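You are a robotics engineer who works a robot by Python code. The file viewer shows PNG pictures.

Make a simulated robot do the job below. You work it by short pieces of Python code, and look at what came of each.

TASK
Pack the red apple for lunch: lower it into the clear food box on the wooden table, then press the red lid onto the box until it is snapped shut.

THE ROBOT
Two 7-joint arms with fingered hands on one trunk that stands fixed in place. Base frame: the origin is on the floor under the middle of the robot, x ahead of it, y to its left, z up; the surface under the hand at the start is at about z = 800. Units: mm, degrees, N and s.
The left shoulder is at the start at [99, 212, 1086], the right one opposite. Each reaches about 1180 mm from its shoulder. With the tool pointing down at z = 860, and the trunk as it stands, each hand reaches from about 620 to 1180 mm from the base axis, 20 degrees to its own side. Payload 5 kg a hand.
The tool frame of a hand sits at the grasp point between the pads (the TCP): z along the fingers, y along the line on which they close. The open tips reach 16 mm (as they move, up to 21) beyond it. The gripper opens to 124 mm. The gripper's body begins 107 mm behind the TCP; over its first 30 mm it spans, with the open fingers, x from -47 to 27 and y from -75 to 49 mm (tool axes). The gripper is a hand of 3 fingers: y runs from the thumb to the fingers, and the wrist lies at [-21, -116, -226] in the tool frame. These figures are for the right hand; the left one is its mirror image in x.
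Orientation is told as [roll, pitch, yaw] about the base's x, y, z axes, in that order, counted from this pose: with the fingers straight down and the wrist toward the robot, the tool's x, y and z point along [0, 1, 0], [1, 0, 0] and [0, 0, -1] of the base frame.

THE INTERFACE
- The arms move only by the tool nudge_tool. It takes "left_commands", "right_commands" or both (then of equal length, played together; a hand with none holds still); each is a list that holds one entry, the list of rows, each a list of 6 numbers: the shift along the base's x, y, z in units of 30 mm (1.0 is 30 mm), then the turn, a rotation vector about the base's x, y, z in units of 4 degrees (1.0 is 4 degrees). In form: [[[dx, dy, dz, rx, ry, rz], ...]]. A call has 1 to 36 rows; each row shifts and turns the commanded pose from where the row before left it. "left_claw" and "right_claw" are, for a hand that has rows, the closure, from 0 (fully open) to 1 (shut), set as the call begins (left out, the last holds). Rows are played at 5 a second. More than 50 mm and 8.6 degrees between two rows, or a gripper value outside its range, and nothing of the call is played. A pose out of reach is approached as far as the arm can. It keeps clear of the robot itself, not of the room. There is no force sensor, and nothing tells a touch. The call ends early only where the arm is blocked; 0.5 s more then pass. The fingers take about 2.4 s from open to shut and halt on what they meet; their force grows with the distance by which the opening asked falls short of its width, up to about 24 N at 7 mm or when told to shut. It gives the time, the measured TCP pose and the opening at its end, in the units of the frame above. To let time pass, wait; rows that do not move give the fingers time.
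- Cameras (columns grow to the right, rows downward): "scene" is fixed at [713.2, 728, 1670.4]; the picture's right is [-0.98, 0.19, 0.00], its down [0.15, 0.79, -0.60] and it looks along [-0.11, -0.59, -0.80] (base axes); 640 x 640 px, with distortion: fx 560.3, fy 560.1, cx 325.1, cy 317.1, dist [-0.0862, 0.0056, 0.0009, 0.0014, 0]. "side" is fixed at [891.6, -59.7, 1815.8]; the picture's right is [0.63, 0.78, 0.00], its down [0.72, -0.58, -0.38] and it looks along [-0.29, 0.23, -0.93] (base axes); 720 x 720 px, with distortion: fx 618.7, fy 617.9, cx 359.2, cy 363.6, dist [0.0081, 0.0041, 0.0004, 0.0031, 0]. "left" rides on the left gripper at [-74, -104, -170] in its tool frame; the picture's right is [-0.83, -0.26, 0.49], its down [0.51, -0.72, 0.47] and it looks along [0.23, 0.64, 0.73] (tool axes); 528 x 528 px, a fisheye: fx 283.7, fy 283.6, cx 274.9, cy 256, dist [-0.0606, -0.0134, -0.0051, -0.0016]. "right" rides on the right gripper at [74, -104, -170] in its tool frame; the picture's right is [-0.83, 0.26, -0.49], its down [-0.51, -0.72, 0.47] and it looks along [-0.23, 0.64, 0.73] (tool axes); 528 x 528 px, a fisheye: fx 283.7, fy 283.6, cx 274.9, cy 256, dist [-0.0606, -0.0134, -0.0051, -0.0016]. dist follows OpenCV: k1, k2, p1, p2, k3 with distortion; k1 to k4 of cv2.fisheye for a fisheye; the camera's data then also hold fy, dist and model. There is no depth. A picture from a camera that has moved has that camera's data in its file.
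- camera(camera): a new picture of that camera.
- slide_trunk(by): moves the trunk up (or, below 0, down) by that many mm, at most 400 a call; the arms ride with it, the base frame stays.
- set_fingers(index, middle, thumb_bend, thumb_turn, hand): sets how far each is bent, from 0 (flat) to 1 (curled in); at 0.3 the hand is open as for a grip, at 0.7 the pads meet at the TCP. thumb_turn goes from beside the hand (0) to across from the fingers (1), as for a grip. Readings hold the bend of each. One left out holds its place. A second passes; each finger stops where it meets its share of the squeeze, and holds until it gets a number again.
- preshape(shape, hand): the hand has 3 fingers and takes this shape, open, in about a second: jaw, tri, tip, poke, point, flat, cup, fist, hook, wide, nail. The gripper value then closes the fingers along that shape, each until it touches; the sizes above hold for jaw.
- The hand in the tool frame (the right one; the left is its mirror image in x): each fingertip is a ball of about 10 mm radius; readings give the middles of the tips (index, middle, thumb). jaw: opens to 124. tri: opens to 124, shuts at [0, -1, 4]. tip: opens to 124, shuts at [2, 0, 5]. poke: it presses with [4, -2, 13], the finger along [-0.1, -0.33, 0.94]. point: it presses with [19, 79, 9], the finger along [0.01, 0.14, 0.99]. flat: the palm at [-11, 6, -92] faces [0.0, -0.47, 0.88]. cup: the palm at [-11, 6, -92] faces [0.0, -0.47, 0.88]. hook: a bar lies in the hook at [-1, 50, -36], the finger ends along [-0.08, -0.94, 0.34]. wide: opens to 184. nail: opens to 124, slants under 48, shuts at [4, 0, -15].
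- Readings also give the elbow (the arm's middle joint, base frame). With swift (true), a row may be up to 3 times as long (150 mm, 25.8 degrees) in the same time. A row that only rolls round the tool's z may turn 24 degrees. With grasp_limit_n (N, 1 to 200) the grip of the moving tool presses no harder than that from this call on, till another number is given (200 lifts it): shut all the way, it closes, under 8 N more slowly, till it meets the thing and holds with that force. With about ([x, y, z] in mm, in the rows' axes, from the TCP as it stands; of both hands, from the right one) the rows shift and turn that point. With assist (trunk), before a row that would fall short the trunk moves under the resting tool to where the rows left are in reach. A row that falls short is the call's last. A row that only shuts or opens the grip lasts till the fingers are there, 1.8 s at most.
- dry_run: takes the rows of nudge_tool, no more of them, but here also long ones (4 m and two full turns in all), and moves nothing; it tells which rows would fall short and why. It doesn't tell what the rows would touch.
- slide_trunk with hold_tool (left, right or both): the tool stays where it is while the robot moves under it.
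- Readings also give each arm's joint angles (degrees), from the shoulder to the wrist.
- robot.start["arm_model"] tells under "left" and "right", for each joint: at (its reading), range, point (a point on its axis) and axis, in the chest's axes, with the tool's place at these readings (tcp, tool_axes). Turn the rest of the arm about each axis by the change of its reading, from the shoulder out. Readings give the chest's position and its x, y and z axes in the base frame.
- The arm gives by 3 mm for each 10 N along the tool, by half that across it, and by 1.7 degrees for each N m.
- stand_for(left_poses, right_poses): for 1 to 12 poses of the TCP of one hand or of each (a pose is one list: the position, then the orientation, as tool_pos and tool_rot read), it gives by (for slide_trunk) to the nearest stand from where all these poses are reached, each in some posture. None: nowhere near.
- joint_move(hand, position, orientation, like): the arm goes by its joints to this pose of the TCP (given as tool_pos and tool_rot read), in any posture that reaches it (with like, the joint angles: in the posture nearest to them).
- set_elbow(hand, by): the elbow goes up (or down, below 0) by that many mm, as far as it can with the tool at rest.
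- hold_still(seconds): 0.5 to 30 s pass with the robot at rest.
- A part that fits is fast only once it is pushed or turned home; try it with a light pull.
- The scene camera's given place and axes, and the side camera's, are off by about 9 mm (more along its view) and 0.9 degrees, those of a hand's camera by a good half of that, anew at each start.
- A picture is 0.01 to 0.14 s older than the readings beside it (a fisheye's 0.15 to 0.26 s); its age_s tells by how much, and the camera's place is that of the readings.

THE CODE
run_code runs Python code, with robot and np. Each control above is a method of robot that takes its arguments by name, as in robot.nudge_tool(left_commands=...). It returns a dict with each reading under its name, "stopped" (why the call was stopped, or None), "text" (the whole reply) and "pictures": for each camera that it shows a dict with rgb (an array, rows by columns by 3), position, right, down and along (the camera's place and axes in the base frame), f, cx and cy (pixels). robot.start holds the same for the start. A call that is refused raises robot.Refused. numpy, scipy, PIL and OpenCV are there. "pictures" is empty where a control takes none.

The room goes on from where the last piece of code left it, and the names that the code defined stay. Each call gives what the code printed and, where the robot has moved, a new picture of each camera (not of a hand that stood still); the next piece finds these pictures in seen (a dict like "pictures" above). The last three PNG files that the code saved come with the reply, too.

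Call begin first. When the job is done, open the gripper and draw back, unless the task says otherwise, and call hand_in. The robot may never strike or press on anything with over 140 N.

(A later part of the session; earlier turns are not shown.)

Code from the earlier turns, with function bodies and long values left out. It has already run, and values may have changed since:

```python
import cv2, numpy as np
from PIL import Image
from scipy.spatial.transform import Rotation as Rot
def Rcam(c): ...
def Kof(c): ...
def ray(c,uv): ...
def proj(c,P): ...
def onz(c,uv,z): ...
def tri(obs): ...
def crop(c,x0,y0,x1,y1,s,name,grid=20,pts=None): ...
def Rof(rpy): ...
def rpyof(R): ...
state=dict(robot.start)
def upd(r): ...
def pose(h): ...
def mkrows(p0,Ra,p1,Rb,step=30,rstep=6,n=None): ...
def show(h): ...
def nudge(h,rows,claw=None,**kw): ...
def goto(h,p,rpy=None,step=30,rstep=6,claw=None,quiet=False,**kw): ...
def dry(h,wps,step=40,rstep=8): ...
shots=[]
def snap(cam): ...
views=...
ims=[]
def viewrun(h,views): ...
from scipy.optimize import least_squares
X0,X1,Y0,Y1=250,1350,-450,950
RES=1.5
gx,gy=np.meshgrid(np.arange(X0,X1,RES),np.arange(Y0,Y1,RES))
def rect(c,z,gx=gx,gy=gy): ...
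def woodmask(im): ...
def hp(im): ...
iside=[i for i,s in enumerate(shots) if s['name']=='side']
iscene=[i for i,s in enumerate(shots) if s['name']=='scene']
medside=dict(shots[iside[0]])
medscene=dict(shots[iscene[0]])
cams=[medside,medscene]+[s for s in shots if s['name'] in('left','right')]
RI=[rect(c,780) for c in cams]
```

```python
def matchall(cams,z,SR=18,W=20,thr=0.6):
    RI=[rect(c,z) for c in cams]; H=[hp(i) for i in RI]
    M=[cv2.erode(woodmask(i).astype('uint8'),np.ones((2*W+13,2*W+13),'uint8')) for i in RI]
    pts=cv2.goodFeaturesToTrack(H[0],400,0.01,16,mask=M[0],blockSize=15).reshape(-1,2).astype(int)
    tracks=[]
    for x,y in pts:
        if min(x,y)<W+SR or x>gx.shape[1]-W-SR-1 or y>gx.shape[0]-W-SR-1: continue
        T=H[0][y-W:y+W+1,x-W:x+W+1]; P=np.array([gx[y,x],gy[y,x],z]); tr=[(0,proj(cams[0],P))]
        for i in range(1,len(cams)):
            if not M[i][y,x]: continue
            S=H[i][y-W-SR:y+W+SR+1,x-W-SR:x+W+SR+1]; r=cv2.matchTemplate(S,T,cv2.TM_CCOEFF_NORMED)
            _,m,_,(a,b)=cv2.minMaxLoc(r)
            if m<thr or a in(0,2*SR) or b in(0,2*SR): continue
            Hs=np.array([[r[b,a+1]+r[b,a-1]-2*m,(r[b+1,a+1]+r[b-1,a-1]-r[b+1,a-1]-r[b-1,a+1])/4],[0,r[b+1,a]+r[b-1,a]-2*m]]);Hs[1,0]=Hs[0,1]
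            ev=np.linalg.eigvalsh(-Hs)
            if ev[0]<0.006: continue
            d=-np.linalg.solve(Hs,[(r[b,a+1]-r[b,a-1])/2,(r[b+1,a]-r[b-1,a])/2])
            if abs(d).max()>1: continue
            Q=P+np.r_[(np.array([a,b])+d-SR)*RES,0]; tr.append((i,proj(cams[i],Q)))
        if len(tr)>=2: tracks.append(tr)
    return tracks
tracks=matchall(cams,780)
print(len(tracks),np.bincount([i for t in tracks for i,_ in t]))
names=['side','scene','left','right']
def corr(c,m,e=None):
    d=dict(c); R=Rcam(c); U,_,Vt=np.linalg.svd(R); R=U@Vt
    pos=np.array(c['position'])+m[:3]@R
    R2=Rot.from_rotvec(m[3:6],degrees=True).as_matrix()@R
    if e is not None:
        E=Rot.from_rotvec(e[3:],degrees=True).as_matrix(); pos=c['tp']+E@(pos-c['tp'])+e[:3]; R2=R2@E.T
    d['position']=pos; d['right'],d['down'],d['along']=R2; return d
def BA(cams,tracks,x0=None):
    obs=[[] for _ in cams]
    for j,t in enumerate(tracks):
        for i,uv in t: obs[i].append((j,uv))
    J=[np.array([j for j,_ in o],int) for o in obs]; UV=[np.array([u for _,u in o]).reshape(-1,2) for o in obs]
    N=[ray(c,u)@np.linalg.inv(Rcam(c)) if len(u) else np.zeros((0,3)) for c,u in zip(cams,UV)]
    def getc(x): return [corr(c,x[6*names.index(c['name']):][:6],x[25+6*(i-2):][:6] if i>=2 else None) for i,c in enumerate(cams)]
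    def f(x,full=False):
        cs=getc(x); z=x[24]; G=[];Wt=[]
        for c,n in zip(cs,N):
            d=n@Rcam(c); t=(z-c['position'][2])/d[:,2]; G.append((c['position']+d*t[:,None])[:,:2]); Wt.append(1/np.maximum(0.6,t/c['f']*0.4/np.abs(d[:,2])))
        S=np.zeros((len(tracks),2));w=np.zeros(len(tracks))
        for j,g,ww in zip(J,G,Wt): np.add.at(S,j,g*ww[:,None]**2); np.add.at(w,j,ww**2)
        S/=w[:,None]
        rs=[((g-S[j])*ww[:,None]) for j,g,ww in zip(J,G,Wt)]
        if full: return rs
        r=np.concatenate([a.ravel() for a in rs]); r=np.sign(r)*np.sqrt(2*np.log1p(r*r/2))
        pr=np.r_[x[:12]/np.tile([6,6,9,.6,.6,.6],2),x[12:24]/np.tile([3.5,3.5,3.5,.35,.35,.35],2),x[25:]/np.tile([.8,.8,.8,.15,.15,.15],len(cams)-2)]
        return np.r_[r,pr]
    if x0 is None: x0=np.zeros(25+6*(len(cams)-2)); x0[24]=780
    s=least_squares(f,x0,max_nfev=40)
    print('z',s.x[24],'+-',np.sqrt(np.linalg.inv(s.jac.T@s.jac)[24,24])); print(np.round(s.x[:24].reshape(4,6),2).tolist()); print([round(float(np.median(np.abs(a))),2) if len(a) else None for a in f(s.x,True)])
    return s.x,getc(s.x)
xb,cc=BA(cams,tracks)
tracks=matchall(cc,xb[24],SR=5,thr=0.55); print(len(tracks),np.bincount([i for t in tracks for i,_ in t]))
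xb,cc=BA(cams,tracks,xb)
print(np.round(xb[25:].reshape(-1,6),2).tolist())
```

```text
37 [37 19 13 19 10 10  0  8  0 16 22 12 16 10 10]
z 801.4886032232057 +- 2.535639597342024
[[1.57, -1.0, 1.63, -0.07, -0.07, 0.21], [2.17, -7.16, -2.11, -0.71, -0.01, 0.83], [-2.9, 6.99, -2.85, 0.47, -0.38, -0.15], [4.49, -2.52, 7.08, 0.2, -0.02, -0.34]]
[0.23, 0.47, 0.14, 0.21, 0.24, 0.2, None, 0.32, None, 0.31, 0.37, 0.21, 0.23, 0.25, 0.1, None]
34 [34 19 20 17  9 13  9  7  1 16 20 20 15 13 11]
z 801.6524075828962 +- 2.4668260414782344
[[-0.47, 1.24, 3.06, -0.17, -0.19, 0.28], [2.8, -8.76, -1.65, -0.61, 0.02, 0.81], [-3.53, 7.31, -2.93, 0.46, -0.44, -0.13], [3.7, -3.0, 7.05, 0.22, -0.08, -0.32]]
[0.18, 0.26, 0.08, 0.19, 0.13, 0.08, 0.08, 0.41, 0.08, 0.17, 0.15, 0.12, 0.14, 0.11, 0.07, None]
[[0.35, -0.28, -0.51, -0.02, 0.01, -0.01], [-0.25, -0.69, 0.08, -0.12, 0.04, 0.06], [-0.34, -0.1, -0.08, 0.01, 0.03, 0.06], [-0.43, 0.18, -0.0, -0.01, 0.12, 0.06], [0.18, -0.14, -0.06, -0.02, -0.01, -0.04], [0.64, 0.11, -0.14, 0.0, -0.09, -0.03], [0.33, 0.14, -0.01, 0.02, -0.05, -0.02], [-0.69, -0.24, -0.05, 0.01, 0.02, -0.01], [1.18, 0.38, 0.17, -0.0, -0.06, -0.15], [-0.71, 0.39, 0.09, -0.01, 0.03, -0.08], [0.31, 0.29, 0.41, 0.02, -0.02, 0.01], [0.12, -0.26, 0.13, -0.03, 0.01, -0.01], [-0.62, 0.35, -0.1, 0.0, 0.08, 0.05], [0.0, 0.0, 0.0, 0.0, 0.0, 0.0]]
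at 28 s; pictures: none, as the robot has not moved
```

```python
def C(c): return corr(c,xb[6*names.index(c['name']):][:6])
def sph(c,P,r,n=40):
    d=np.array(P)-c['position']; D=np.linalg.norm(d); d/=D
    a=np.cross(d,[.3,.2,1]);a/=np.linalg.norm(a);b=np.cross(d,a);t=np.linspace(0,2*np.pi,n,endpoint=False)
    return proj(c,np.array(P)+r*D/np.sqrt(D*D-r*r)*(np.outer(np.cos(t),a)+np.outer(np.sin(t),b)))
def tipsim(c,p,R,tips,s=5,w=50):
    T=[p+R@np.array(t) for t in tips]; out=[]
    for q in (T[0],T[2]):
        u,v=proj(c,q).astype(int); u=int(np.clip(u,w,c['rgb'].shape[1]-w));v=int(np.clip(v,w,c['rgb'].shape[0]-w))
        out.append(crop(c,u-w,v-w,u+w,v+w,s,None,pts=np.vstack([sph(c,t,10) for t in T])))
    return np.vstack(out)
o=[]
for i in (34,22):
    s=shots[i]; o.append(tipsim(C(s),s['tp'],s['tR'],state[s['name']+'_fingertips'],s=4))
for i in (35,36):
    s=shots[i]; o.append(tipsim(C(s),s['rp'],s['rR'],s['rtips'],s=8,w=25))
Image.fromarray(np.hstack(o)).save('a.png')
```

```text
at 28 s; pictures: a.png
```

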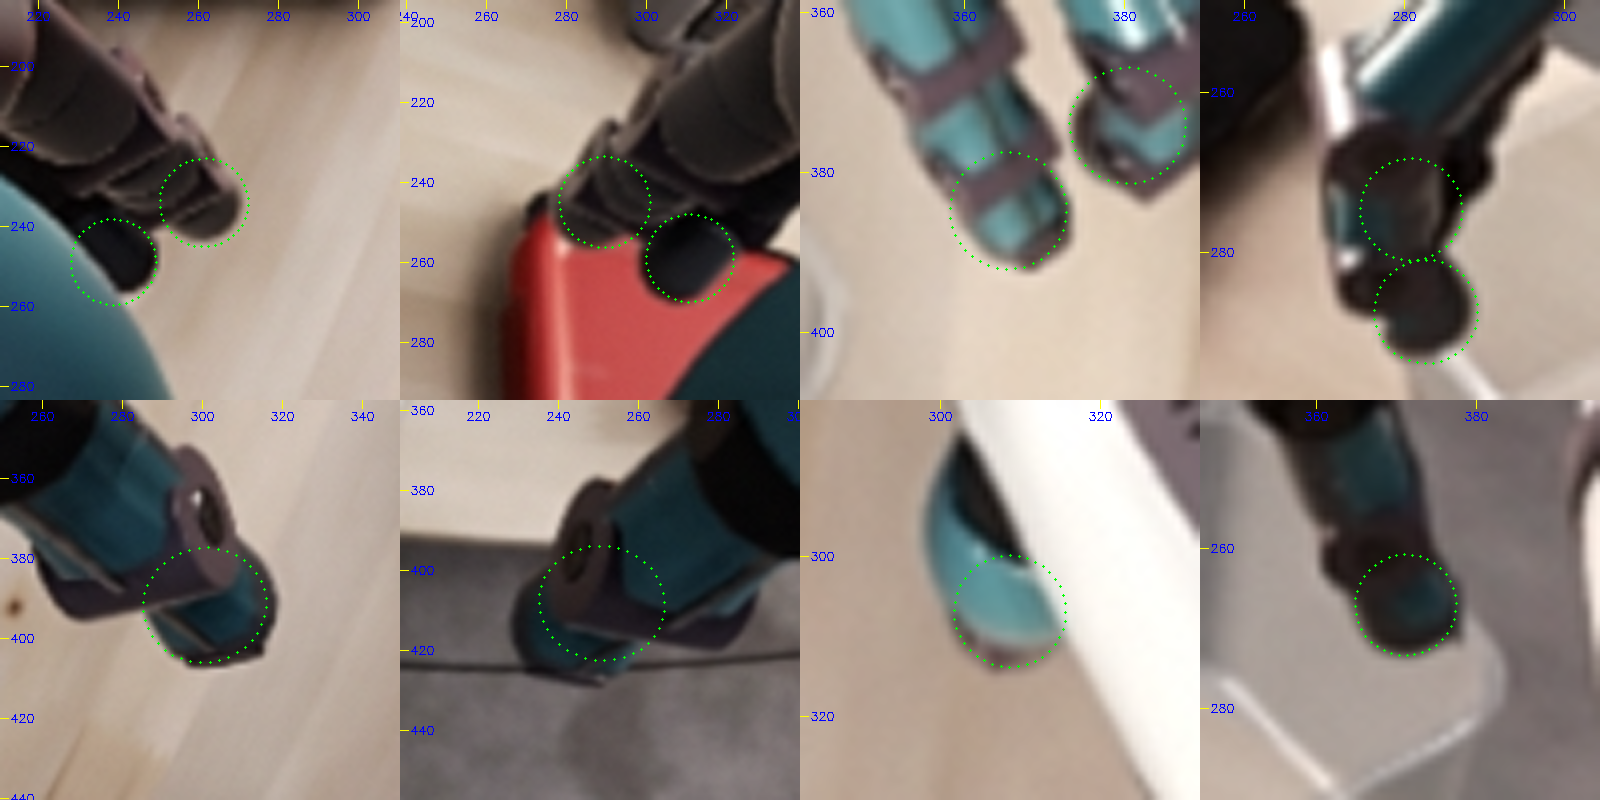

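```python
goto('left',(740,500,1000),(0,0,0),step=40,rstep=8)
ims=[]
viewrun('right',[((760,-100,1000),(0,25,20)),((760,-60,1000),(25,0,0)),((740,-20,1000),(-15,-20,0))])
Image.fromarray(np.hstack(ims)).save('a.png')
cams=[medside,medscene]+[s for s in shots if s['name'] in('left','right')]
```

```text
left t 30.9 pos [737.6, 497.4, 998.7] rot [0.1, 0.1, -0.1] open 123.8 J [111.8, 77.1, -56.0, 104.1, 75.9, -76.7, 25.2] elbow [236.2, 672.7, 1070.9] stopped None
right t 32.8 pos [761.0, -102.7, 997.8] rot [0.0, 25.1, 19.8] open 123.8 J [142.1, 37.1, -93.5, 93.1, -83.8, 85.9, -143.6] elbow [485.8, -469.5, 1200.6] stopped None
right t 34.8 pos [758.8, -58.3, 1001.0] rot [24.9, 0.0, 0.0] open 123.8 J [136.7, 50.2, -89.8, 114.9, -107.9, 60.3, -99.9] elbow [422.9, -559.2, 1152.9] stopped None
right t 37.0 pos [740.0, -20.6, 1001.1] rot [-14.8, -20.1, 0.1] open 123.8 J [148.1, 29.6, -102.7, 121.1, -131.3, 94.0, -90.9] elbow [504.5, -415.1, 1243.1] stopped None
at 37 s; pictures: scene, right, left, side, a.png
```

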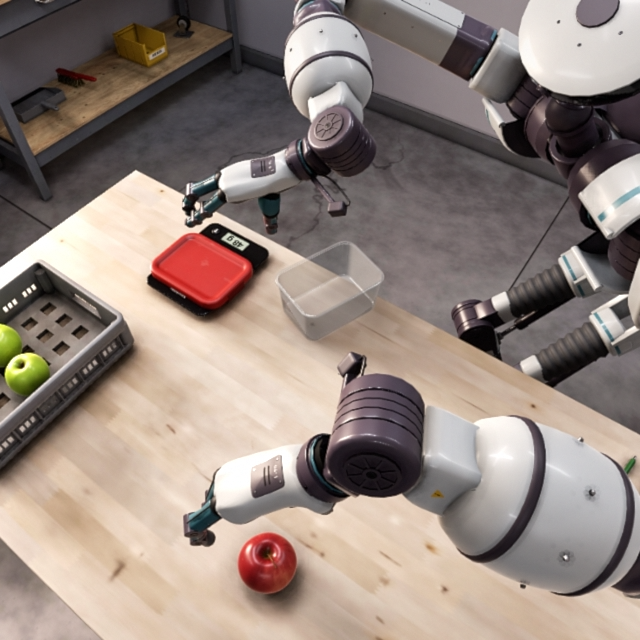

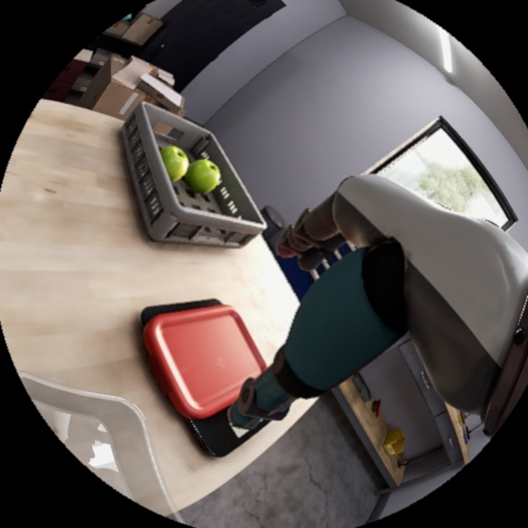

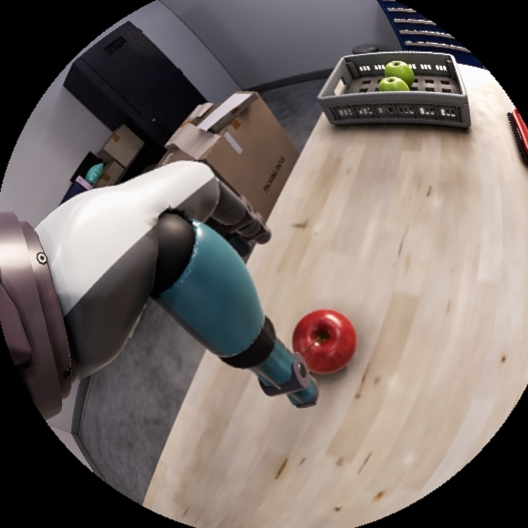

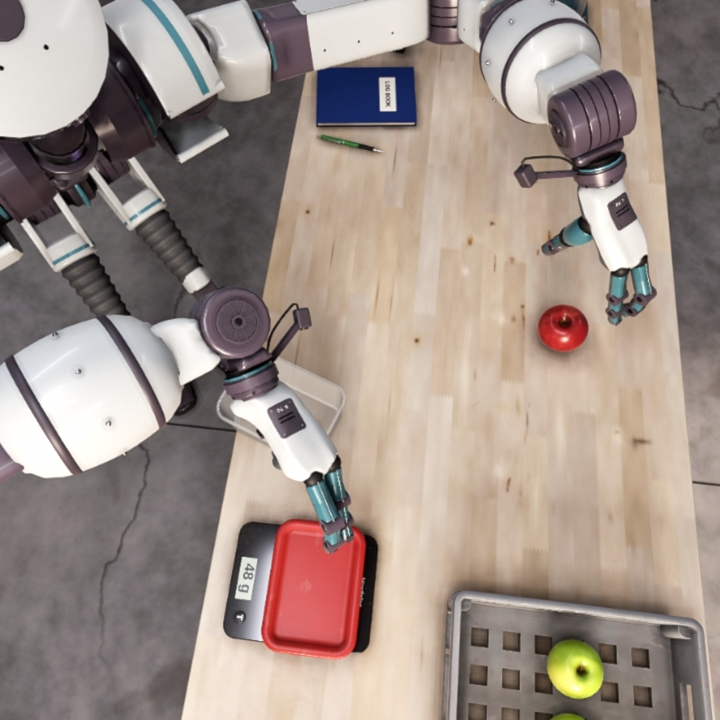

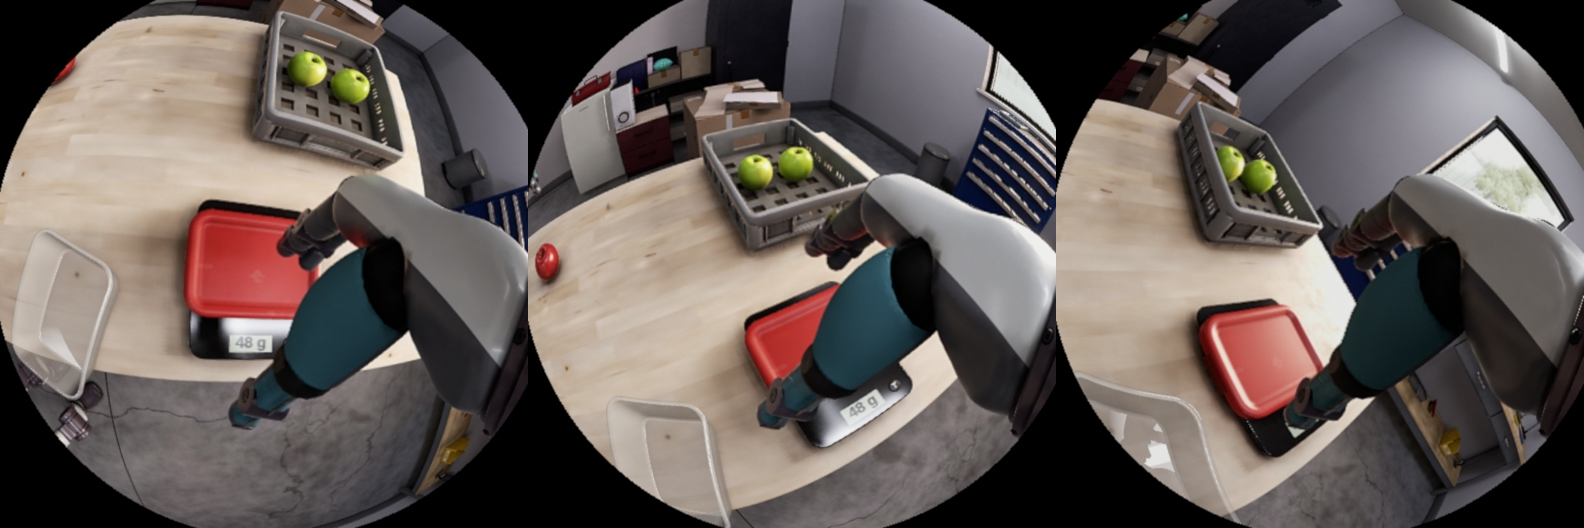

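```python
goto('right',(760,-330,1080),(0,0,0),step=40,rstep=8)
def matchall2(cams,z,SR=6,W=16,thr=0.6,refs=(0,)):
    RI=[rect(c,z) for c in cams]; H=[hp(i) for i in RI]
    M=[cv2.erode(woodmask(i).astype('uint8'),np.ones((2*W+11,2*W+11),'uint8')) for i in RI]
    tracks=[]; used=np.ones(gx.shape,'uint8')
    for ref in refs:
      pts=cv2.goodFeaturesToTrack(H[ref],400,0.002,14,mask=M[ref]&used,blockSize=15)
      if pts is None: continue
      for x,y in pts.reshape(-1,2).astype(int):
        if min(x,y)<W+SR or x>gx.shape[1]-W-SR-1 or y>gx.shape[0]-W-SR-1: continue
        T=H[ref][y-W:y+W+1,x-W:x+W+1]; P=np.array([gx[y,x],gy[y,x],z]); tr=[(ref,proj(cams[ref],P))]
        for i in range(len(cams)):
            if i==ref or not M[i][y,x]: continue
            S=H[i][y-W-SR:y+W+SR+1,x-W-SR:x+W+SR+1]; r=cv2.matchTemplate(S,T,cv2.TM_CCOEFF_NORMED)
            _,m,_,(a,b)=cv2.minMaxLoc(r)
            if m<thr or a in(0,2*SR) or b in(0,2*SR): continue
            Hs=np.array([[r[b,a+1]+r[b,a-1]-2*m,(r[b+1,a+1]+r[b-1,a-1]-r[b+1,a-1]-r[b-1,a+1])/4],[0,r[b+1,a]+r[b-1,a]-2*m]]);Hs[1,0]=Hs[0,1]
            if np.linalg.eigvalsh(-Hs)[0]<0.005: continue
            d=-np.linalg.solve(Hs,[(r[b,a+1]-r[b,a-1])/2,(r[b+1,a]-r[b-1,a])/2])
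            if abs(d).max()>1: continue
            Q=P+np.r_[(np.array([a,b])+d-SR)*RES,0]; tr.append((i,proj(cams[i],Q)))
        if len(tr)>=2: tracks.append(tr); cv2.circle(used,(int(x),int(y)),12,0,-1)
    return tracks
tipobs=[(34,0,(259.7,232.7)),(34,1,(238.3,246.8)),(34,2,(301.7,391.8)),(22,0,(289.3,245.3)),(22,1,(310.5,258.5)),(22,2,(245.8,413.5))]
def BA2(cams,tracks,x0):
    obs=[[] for _ in cams]
    for j,t in enumerate(tracks):
        for i,uv in t: obs[i].append((j,uv))
    J=[np.array([j for j,_ in o],int) for o in obs]; UV=[np.array([u for _,u in o]).reshape(-1,2) for o in obs]
    N=[ray(c,u)@np.linalg.inv(Rcam(c)) if len(u) else np.zeros((0,3)) for c,u in zip(cams,UV)]
    def getc(x): return [corr(c,x[6*names.index(c['name']):][:6],x[25+6*(i-2):][:6] if i>=2 else None) for i,c in enumerate(cams)]
    def f(x,full=False):
        cs=getc(x); z=x[24]; G=[];Wt=[]
        for c,n in zip(cs,N):
            d=n@Rcam(c); t=(z-c['position'][2])/d[:,2]; G.append((c['position']+d*t[:,None])[:,:2]); Wt.append(1/np.maximum(0.4,t/c['f']*0.25/np.abs(d[:,2])))
        S=np.zeros((len(tracks),2));w=np.zeros(len(tracks))
        for j,g,ww in zip(J,G,Wt): np.add.at(S,j,g*ww[:,None]**2); np.add.at(w,j,ww**2)
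        S/=w[:,None]
        rs=[((g-S[j])*ww[:,None]) for j,g,ww in zip(J,G,Wt)]
        tp=[]
        for i,k,uv in tipobs:
            s=shots[i]; c=corr(s,x[6*names.index(s['name']):][:6]); tp+=list(proj(c,s['tp']+s['tR']@np.array(robot.start[s['name']+'_fingertips'][k]))-uv)
        if full: print('tips',np.array(tp)); return rs
        r=np.concatenate([a.ravel() for a in rs]); r=np.sign(r)*np.sqrt(2*np.log1p(r*r/2))
        pr=np.r_[x[:12]/np.tile([6,6,9,.6,.6,.6],2),x[12:24]/np.tile([5,5,5,.35,.35,.35],2),x[25:]/np.tile([.7,.7,.7,.12,.12,.12],len(cams)-2)]
        return np.r_[r,pr,np.array(tp)/1.2]
    s=least_squares(f,x0,max_nfev=40)
    print('z',s.x[24],'+-',np.sqrt(np.linalg.inv(s.jac.T@s.jac)[24,24])); print(np.round(s.x[:24].reshape(4,6),2).tolist()); print([round(float(np.median(np.abs(a))),2) if len(a) else None for a in f(s.x,True)])
    return s.x,getc(s.x)
x0=np.r_[xb,np.zeros(6*(len(cams)-2)+25-len(xb))]
cc=[C(c) for c in cams]
tracks=matchall2(cc,xb[24],refs=(0,5,6,9,10,14,16)); print(len(tracks),np.bincount([i for t in tracks for i,_ in t]))
xb,cc=BA2(cams,tracks,x0)
print(np.round(xb[25:].reshape(-1,6),2).tolist())
```

```text
right t 39.7 pos [761.6, -330.2, 1080.5] rot [-0.1, -0.2, -0.1] open 123.8 J [151.1, 64.2, -94.9, 107.4, -99.9, 76.7, -135.5] elbow [315.0, -628.2, 1191.8] stopped None
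590 [434 248 359 228 156 296 161 137  75 245 318 250 178 224 262  66 204 221
  85]
z 800.5876964910232 +- 0.7054454018842133
[[1.15, -0.01, 3.41, -0.07, -0.09, 0.35], [5.2, -8.15, 0.25, -0.62, 0.19, 0.86], [-3.28, 7.83, -1.74, 0.52, -0.48, 0.01], [5.38, -3.29, 9.44, 0.17, 0.16, -0.2]]
tips [ 1.4  0.5  0.4  1.  -1.7  0.  -0.2  0.3  0.2  1.3  3.  -2.8]
[0.57, 0.84, 0.44, 0.51, 0.61, 0.48, 0.46, 0.74, 1.13, 0.48, 0.45, 0.46, 0.51, 0.7, 0.5, 0.62, 0.52, 0.43, 0.5]
[[0.52, -0.42, -0.71, -0.04, -0.01, -0.01], [-0.38, -0.35, -1.06, -0.12, 0.01, 0.04], [-1.02, -0.55, 0.36, 0.01, 0.06, 0.09], [-1.4, 0.37, -0.95, 0.02, 0.02, -0.02], [0.56, -0.31, -0.31, -0.01, 0.03, -0.01], [1.02, 1.55, 0.46, -0.17, -0.01, -0.03], [1.26, 0.1, 0.8, -0.02, -0.1, -0.08], [-0.29, -0.27, -0.69, -0.03, -0.05, 0.01], [1.15, -0.5, 0.57, -0.05, -0.06, -0.11], [-0.88, 0.08, -0.2, -0.01, -0.0, -0.06], [0.4, 0.31, 0.45, 0.01, 0.07, 0.04], [0.47, -0.25, 1.1, -0.1, 0.1, 0.03], [-0.5, -0.04, -0.38, 0.11, -0.04, 0.02], [-1.04, -0.5, 0.5, 0.19, 0.2, 0.12], [0.77, 0.2, -0.16, 0.01, -0.07, 0.02], [-0.55, 0.91, -0.78, 0.11, 0.09, -0.02], [0.0, -0.28, 0.95, -0.03, -0.07, 0.0]]
at 40 s; pictures: scene, right, side
```

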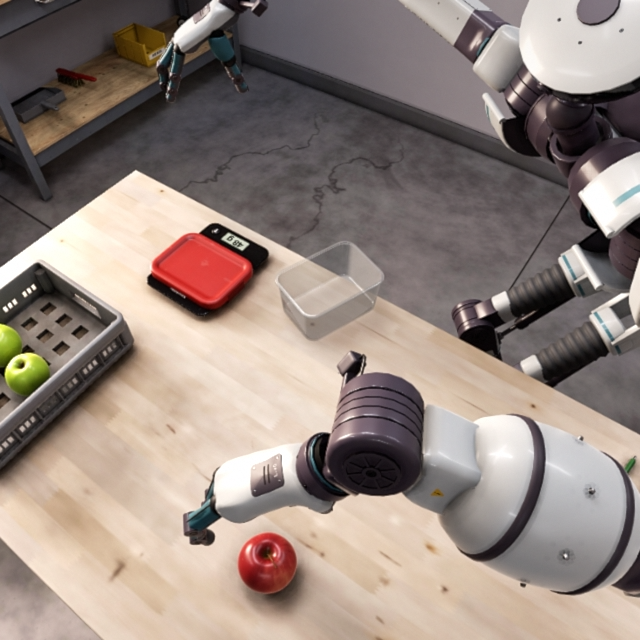

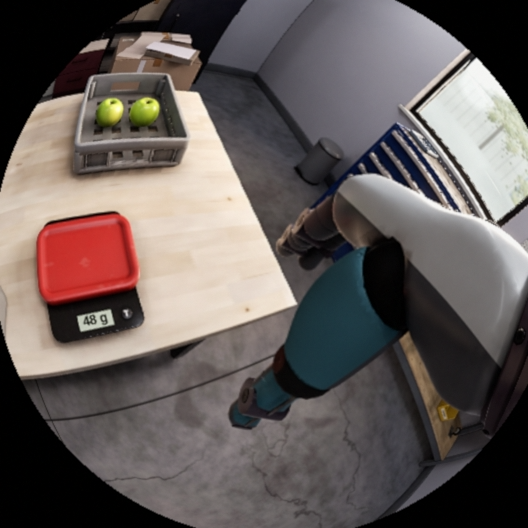

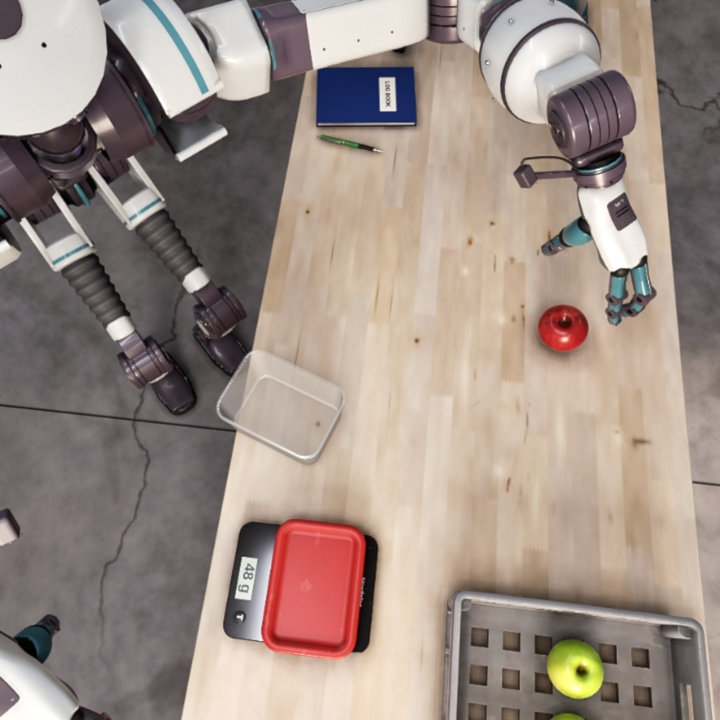

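```python
sd,sc,lc,rc=cc[0],cc[1],cc[2],cc[3]
print('knot in box',tri([(sc,(311.5,323.3)),(sd,(317.5,423.6)),(rc,(94,386.7))]))
print('T button',tri([(sc,(214.7,230)),(sd,(239.3,616.5)),(rc,(247.5,375.5))]))
print('lid mark',tri([(sc,(204,262)),(sd,(305.5,585.5)),(rc,(209,343))]))
for nm,a,b,c in [('c1',(276,279),(305,461),(130,374)),('c2',(309,315),(343,395),(67,363)),('c3',(381,277),(257,351),(81,454))]:
    print(nm,tri([(sc,a),(sd,b),(rc,c)]))
print(tri([(sc,(346,241.5)),(rc,(139,464))]))
print(tri([(sc,(267.5,563)),(sd,(563,328)),(lc,(318,307))]))
def local(c,ctr,yaw,z,hw=110,hh=90,res=0.4):
    a,b=np.meshgrid(np.arange(-hw,hw,res),np.arange(hh,-hh,-res)); t=np.radians(yaw)
    im=rect(c,z,ctr[0]+a*np.cos(t)-b*np.sin(t),ctr[1]+a*np.sin(t)+b*np.cos(t))
    for k in range(-100,101,10):
        X=int((k+hw)/res);Y=int((hh-k)/res); L=10 if k%50==0 else 5
        cv2.line(im,(X,0),(X,L),(0,0,255),1);cv2.line(im,(0,Y),(L,Y),(0,0,255),1)
    return im
sd_last=C(seen['side']|{'name':'side'}); cc[0]=dict(cc[0]); 
o=[local(c,(578,47),23,885) for c in (sd_last,sc,cc[8],cc[9],cc[10],cc[14])]
Image.fromarray(np.vstack([np.hstack(o[:3]),np.hstack(o[3:])])).save('a.png')
```

```text
knot in box (array([615.1,  76.9, 802.5]), [0.38550574704508994, 0.5347699840495592, 0.51659311314331])
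T button (array([ 785.7, -194.1,  822.8]), [0.7495593725005166, 1.9460599465591277, 2.0830330800718952])
lid mark (array([811.7, -92. , 832.9]), [0.5373227282133136, 1.0220707919870367, 1.4614422369843734])
c1 (array([673. ,  18.3, 878.7]), [0.534484543352432, 3.396638029543753, 2.9865767250472692])
c2 (array([625.8, 124.5, 891.6]), [0.5393526176934704, 1.0056984260789208, 1.4572964877286958])
c3 (array([478.4,  57.2, 891.1]), [1.4884290769359148, 4.804280995899238, 5.603603253843345])
(array([525.7, -44.3, 891.7]), [0.7284538538596, 0.7284538538596411])
(array([750. , 512.3, 832.8]), [1.2298696781983898, 1.0793309232527313, 1.065316861116617])
at 40 s; pictures: a.png
```

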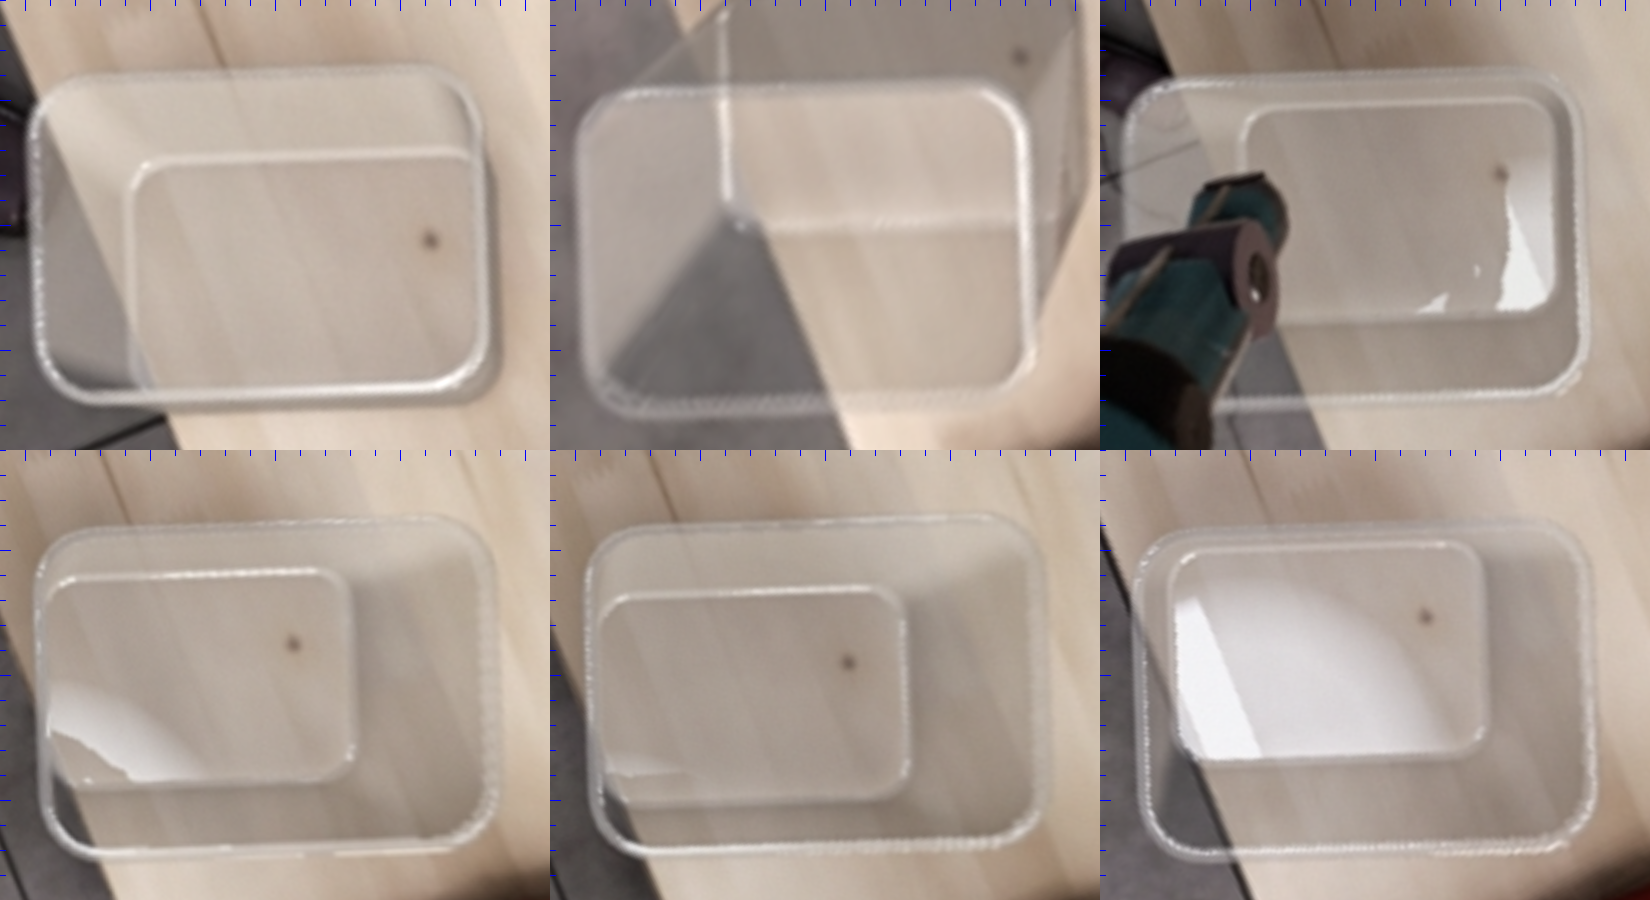

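```python
from scipy.optimize import minimize
from scipy.ndimage import map_coordinates
def rr2(a,b,r,n=14,m=5):
    P=[];N=[]
    for s in (1,-1):
        for t in np.linspace(-1,1,n): P.append((s*a,t*(b-r)));N.append((s,0))
        for t in np.linspace(-1,1,n+6): P.append((t*(a-r),s*b));N.append((0,s))
    for sx in(1,-1):
        for sy in (1,-1):
            for t in np.linspace(0,np.pi/2,m+2)[1:-1]:
                P.append((sx*(a-r+r*np.cos(t)),sy*(b-r+r*np.sin(t))));N.append((sx*np.cos(t),sy*np.sin(t)))
    return np.array(P),np.array(N)
def rr(cx,cy,yaw,a,b,r,z,**k):
    P,_=rr2(a,b,r,**k);t=np.radians(yaw);Rz=np.array([[np.cos(t),-np.sin(t)],[np.sin(t),np.cos(t)]])
    return np.c_[P@Rz.T+[cx,cy],np.full(len(P),z)]
def ridge(c,s=0.9):
    g=cv2.cvtColor(np.ascontiguousarray(c['rgb']),cv2.COLOR_RGB2GRAY).astype('f')
    return np.clip(cv2.GaussianBlur(g,(0,0),s)-cv2.GaussianBlur(g,(0,0),s*2),-6,6)
def samp(I,uv): return map_coordinates(I,[uv[:,1],uv[:,0]],order=1,cval=0)
vs=[sd_last,sc,cc[8],cc[9],cc[10],cc[14],cc[7],cc[3],cc[4],cc[16]]
RG=[ridge(c) for c in vs]
def cost(p): 
    P=rr(*p); return -sum(samp(I,proj(c,P)).mean() for c,I in zip(vs,RG))
for z0 in (887,891):
    s=minimize(cost,[574,42,24.8,89,63,21,z0],method='Powell'); print(s.x.round(2).tolist(),s.fun)
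box=s.x.copy()
o=[]
for c in vs[:6]:
    uv=proj(c,rr(*box)); u,v=uv.mean(0).astype(int); u=max(u,100); v=min(v,c['rgb'].shape[0]-100)
    o.append(crop(c,u-100,v-100,u+100,v+100,3,None,pts=uv))
Image.fromarray(np.vstack([np.hstack(o[:3]),np.hstack(o[3:])])).save('a.png')
o=[local(c,(812,-92),-41,838,hw=125,hh=105,res=0.45) for c in (sd_last,sc,cc[6],cc[8],cc[15],cc[14])]
Image.fromarray(np.vstack([np.hstack(o[:3]),np.hstack(o[3:])])).save('b.png')
```

```text
[574.84, 39.41, 24.52, 88.32, 62.19, 21.25, 888.94] -41.192165
[574.82, 39.45, 24.71, 88.38, 62.22, 22.05, 889.01] -41.16534
at 40 s; pictures: a.png, b.png
```

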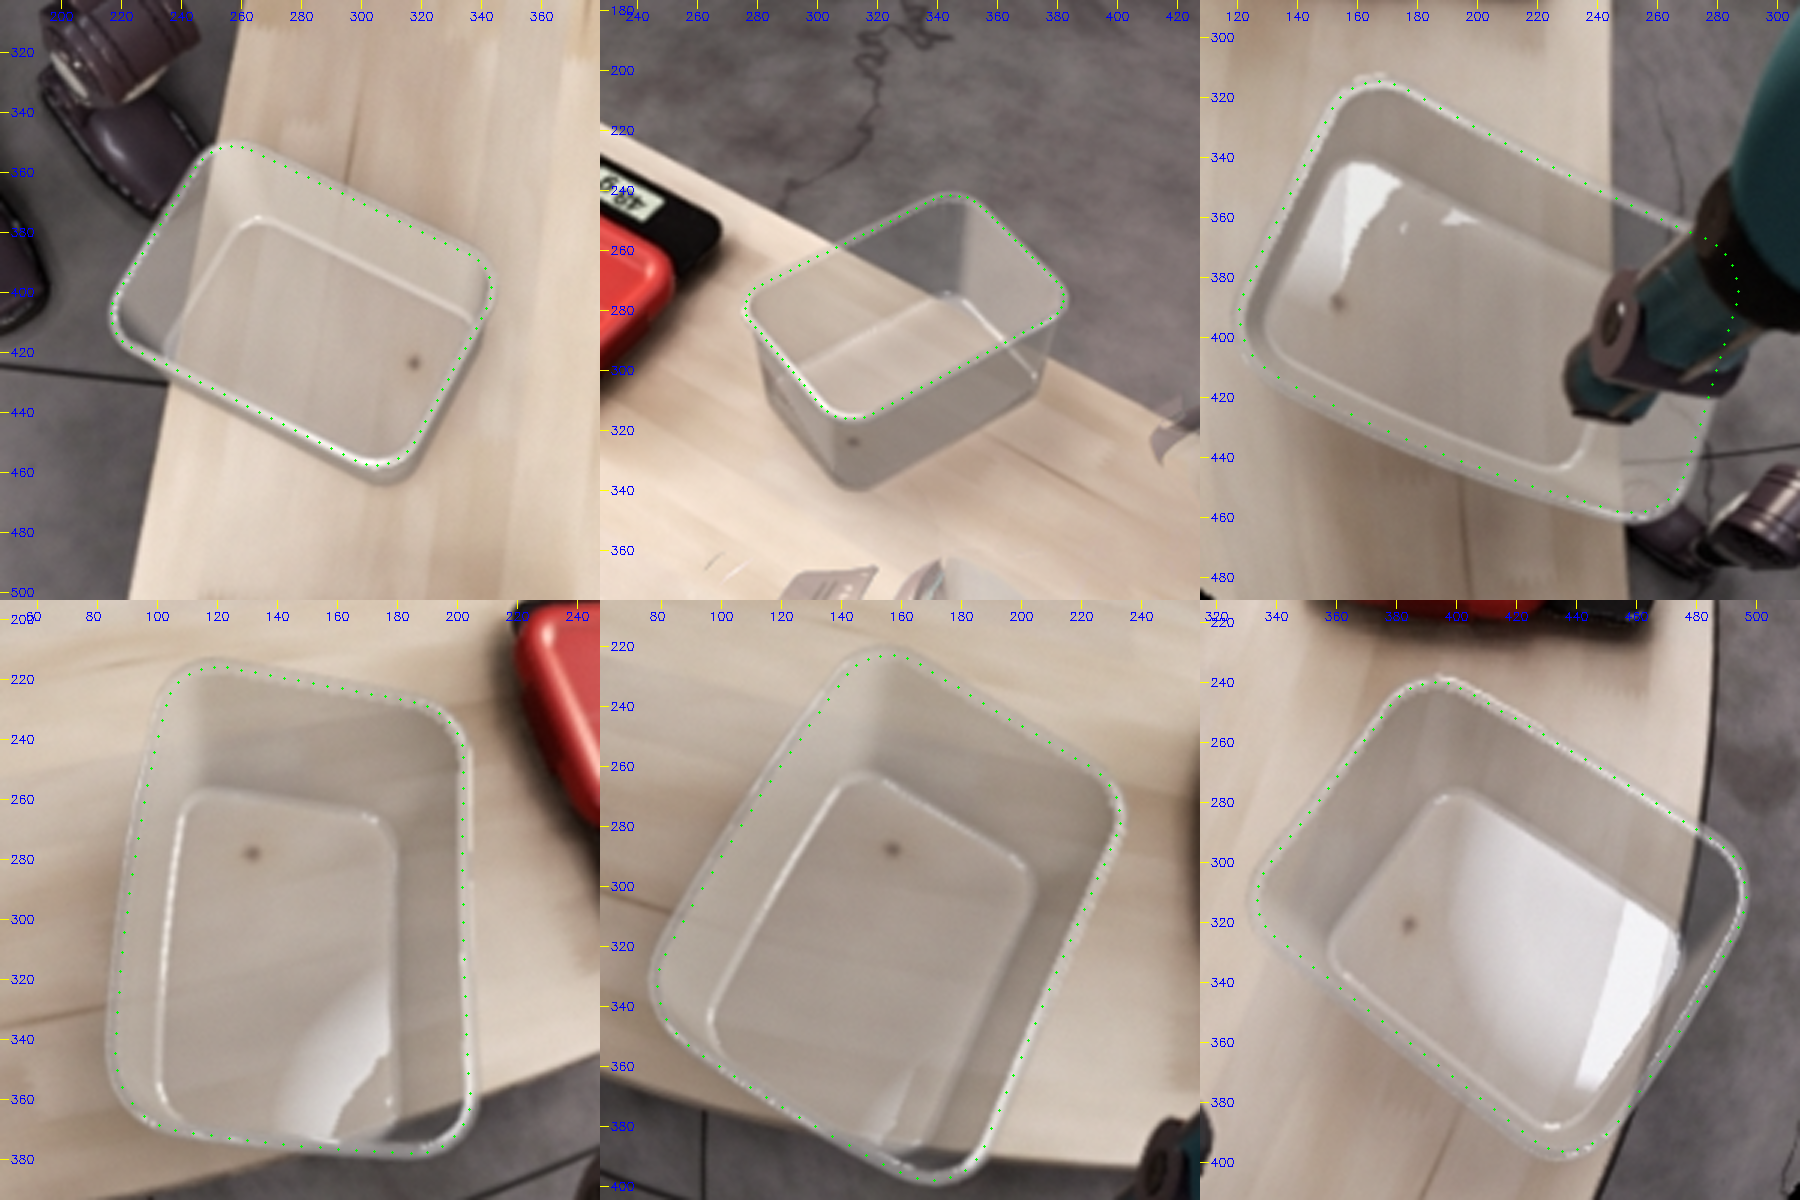

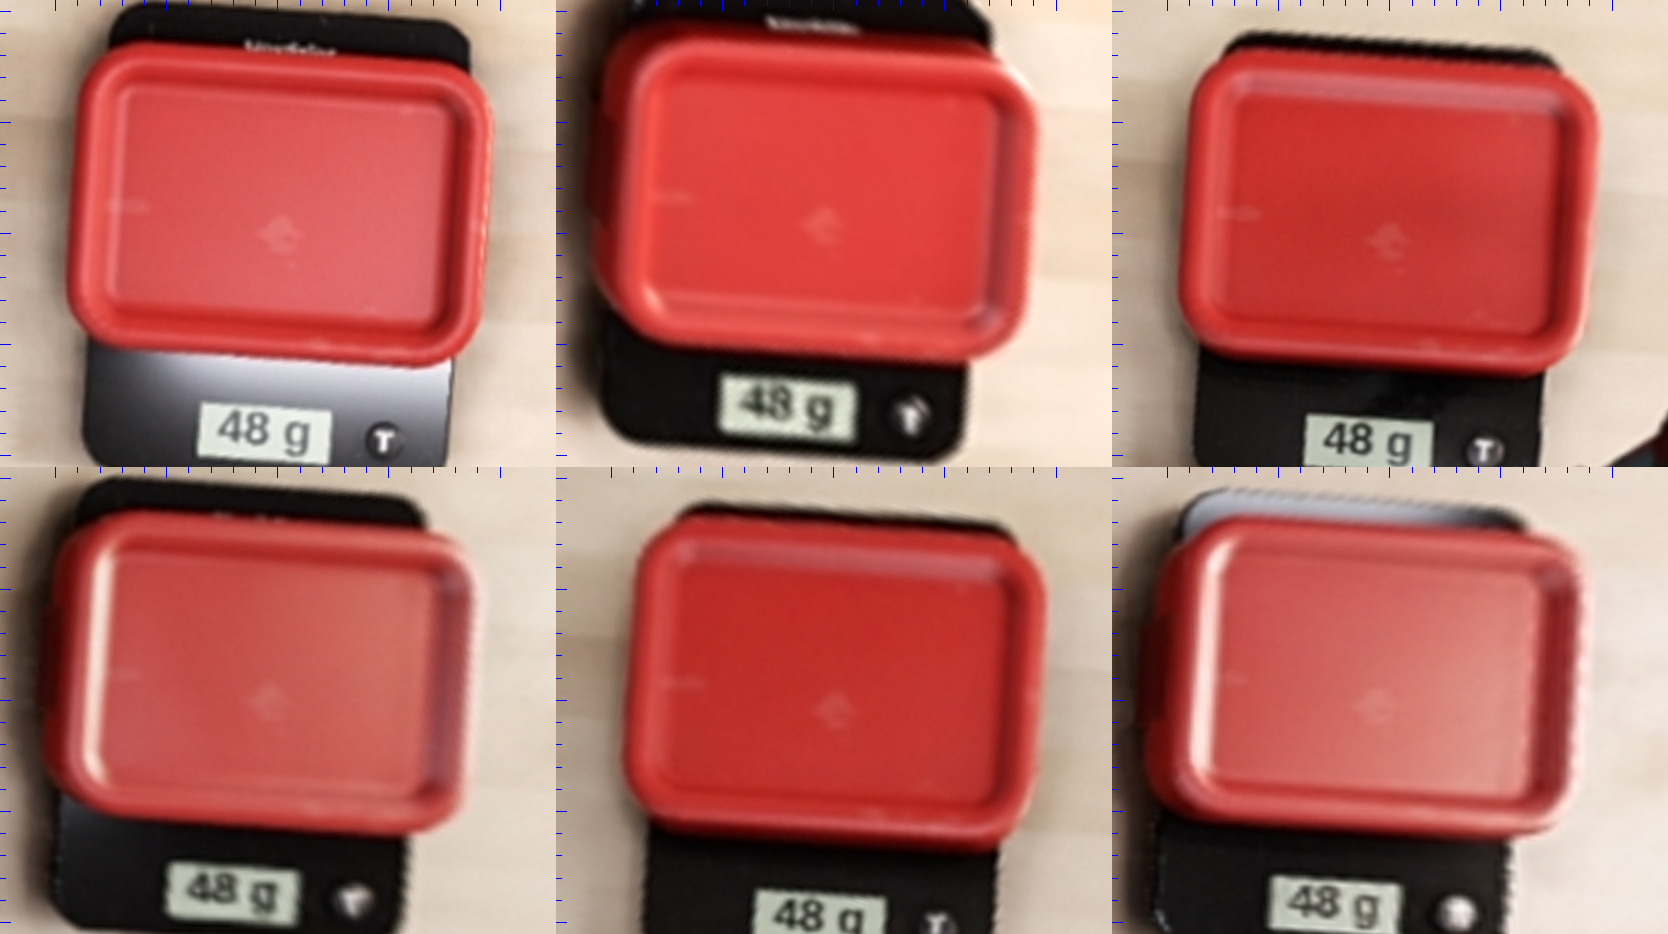

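```python
def redscore(c):
    f=np.ascontiguousarray(c['rgb']).astype('f'); return (f[...,0]-np.maximum(f[...,1],f[...,2]))/(f[...,0]+25)
def redcontour(c,P,thr=0.27,up=4):
    s=cv2.resize(redscore(c),None,fx=up,fy=up,interpolation=cv2.INTER_CUBIC); m=(s>thr).astype('uint8')
    cs,_=cv2.findContours(m,cv2.RETR_EXTERNAL,cv2.CHAIN_APPROX_NONE); uv=proj(c,P)*up
    k=max([k for k in cs if len(k)>80],key=lambda k:cv2.pointPolygonTest(k,tuple(map(float,uv)),True))
    return (k.reshape(-1,2)+.5)/up-.5
from scipy.spatial import ConvexHull
def hulld(uvm,pts):
    E=ConvexHull(uvm).equations; return (pts@E[:,:2].T+E[:,2]).max(1)
def norm_uv(c,uv):
    d=ray(c,uv)@Rcam(c).T; return d
def lidpts(p,k=dict(n=2,m=8)):
    cx,cy,yaw,a,b,r,z0,z1=p
    return np.vstack([rr(cx,cy,yaw,a,b,r,z0,**k),rr(cx,cy,yaw,a,b,r,z1-3,**k),rr(cx,cy,yaw,a-1,b-1,r-1,z1-.9,**k),rr(cx,cy,yaw,a-3,b-3,r-3,z1,**k)])
def virt(c,P):
    w=np.array(P)-c['position'];w/=np.linalg.norm(w);a=np.cross(w,[.2,.9,.1]);a/=np.linalg.norm(a);B=np.array([a,np.cross(w,a),w])
    def f(d): q=d@B.T; return q[:,:2]/q[:,2:]*c['f']
    return f
L0=np.array([812,-84,835.])
vl=[sd_last,sc,cc[3],cc[6],cc[8],cc[15],cc[14],cc[13]]
data=[]
for c in vl:
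    k=redcontour(c,L0)[::8]; v=virt(c,L0); data.append((c,v,v(ray(c,k))))
def res(p): 
    P=lidpts(p); return np.concatenate([hulld(v(P-c['position']),k) for c,v,k in data])
s=least_squares(res,[815,-83,-44,93,67,24,822,840],loss='soft_l1',f_scale=0.5); print(s.x.round(2).tolist(),np.median(abs(s.fun))); lid=s.x.copy()
o=[]
for c in vl[:6]:
    P=np.vstack([rr(*lid[:6],lid[6]),rr(*lid[:6],lid[7]-3)])
    uv=proj(c,P); u,v=uv.mean(0).astype(int); u=max(u,100); v=min(v,c['rgb'].shape[0]-100)
    o.append(crop(c,u-100,v-100,u+100,v+100,3,None,pts=uv))
Image.fromarray(np.vstack([np.hstack(o[:3]),np.hstack(o[3:])])).save('a.png')
# apple
A0=np.array([750,512,833.]); data=[]
for c in [sd_last,sc,cc[2],cc[11],cc[14],cc[5],cc[10]]:
    k=redcontour(c,A0,0.3)[::5]; v=virt(c,A0); data.append((c,v,v(ray(c,k))))
th,ph=np.meshgrid(np.linspace(0,np.pi,25),np.linspace(0,2*np.pi,36)); U=np.c_[(np.sin(th)*np.cos(ph)).ravel(),(np.sin(th)*np.sin(ph)).ravel(),np.cos(th).ravel()]
def resa(p):
    P=U*[p[3],p[3],p[4]]+p[:3]; return np.concatenate([hulld(v(P-c['position']),k) for c,v,k in data])
s=least_squares(resa,[750,512,833,38,33],loss='soft_l1',f_scale=0.5); print(s.x,np.median(abs(s.fun))); apple=s.x.copy()
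print('table edge',onz(sd_last,[(180,720),(215,530),(255,345),(290,150)],800.5))
```

```text
[820.44, -81.36, -44.94, 94.63, 71.85, 32.39, 813.64, 835.11] 0.7103043370393962
[750.1 511.6 833.7  41.9  38.1] 0.26528515590666757
table edge [[ 842.3 -342.3  800.5]
 [ 653.1 -157.3  800.5]
 [ 428.2   77.1  800.5]
 [ 112.9  384.1  800.5]]
at 40 s; pictures: a.png
```

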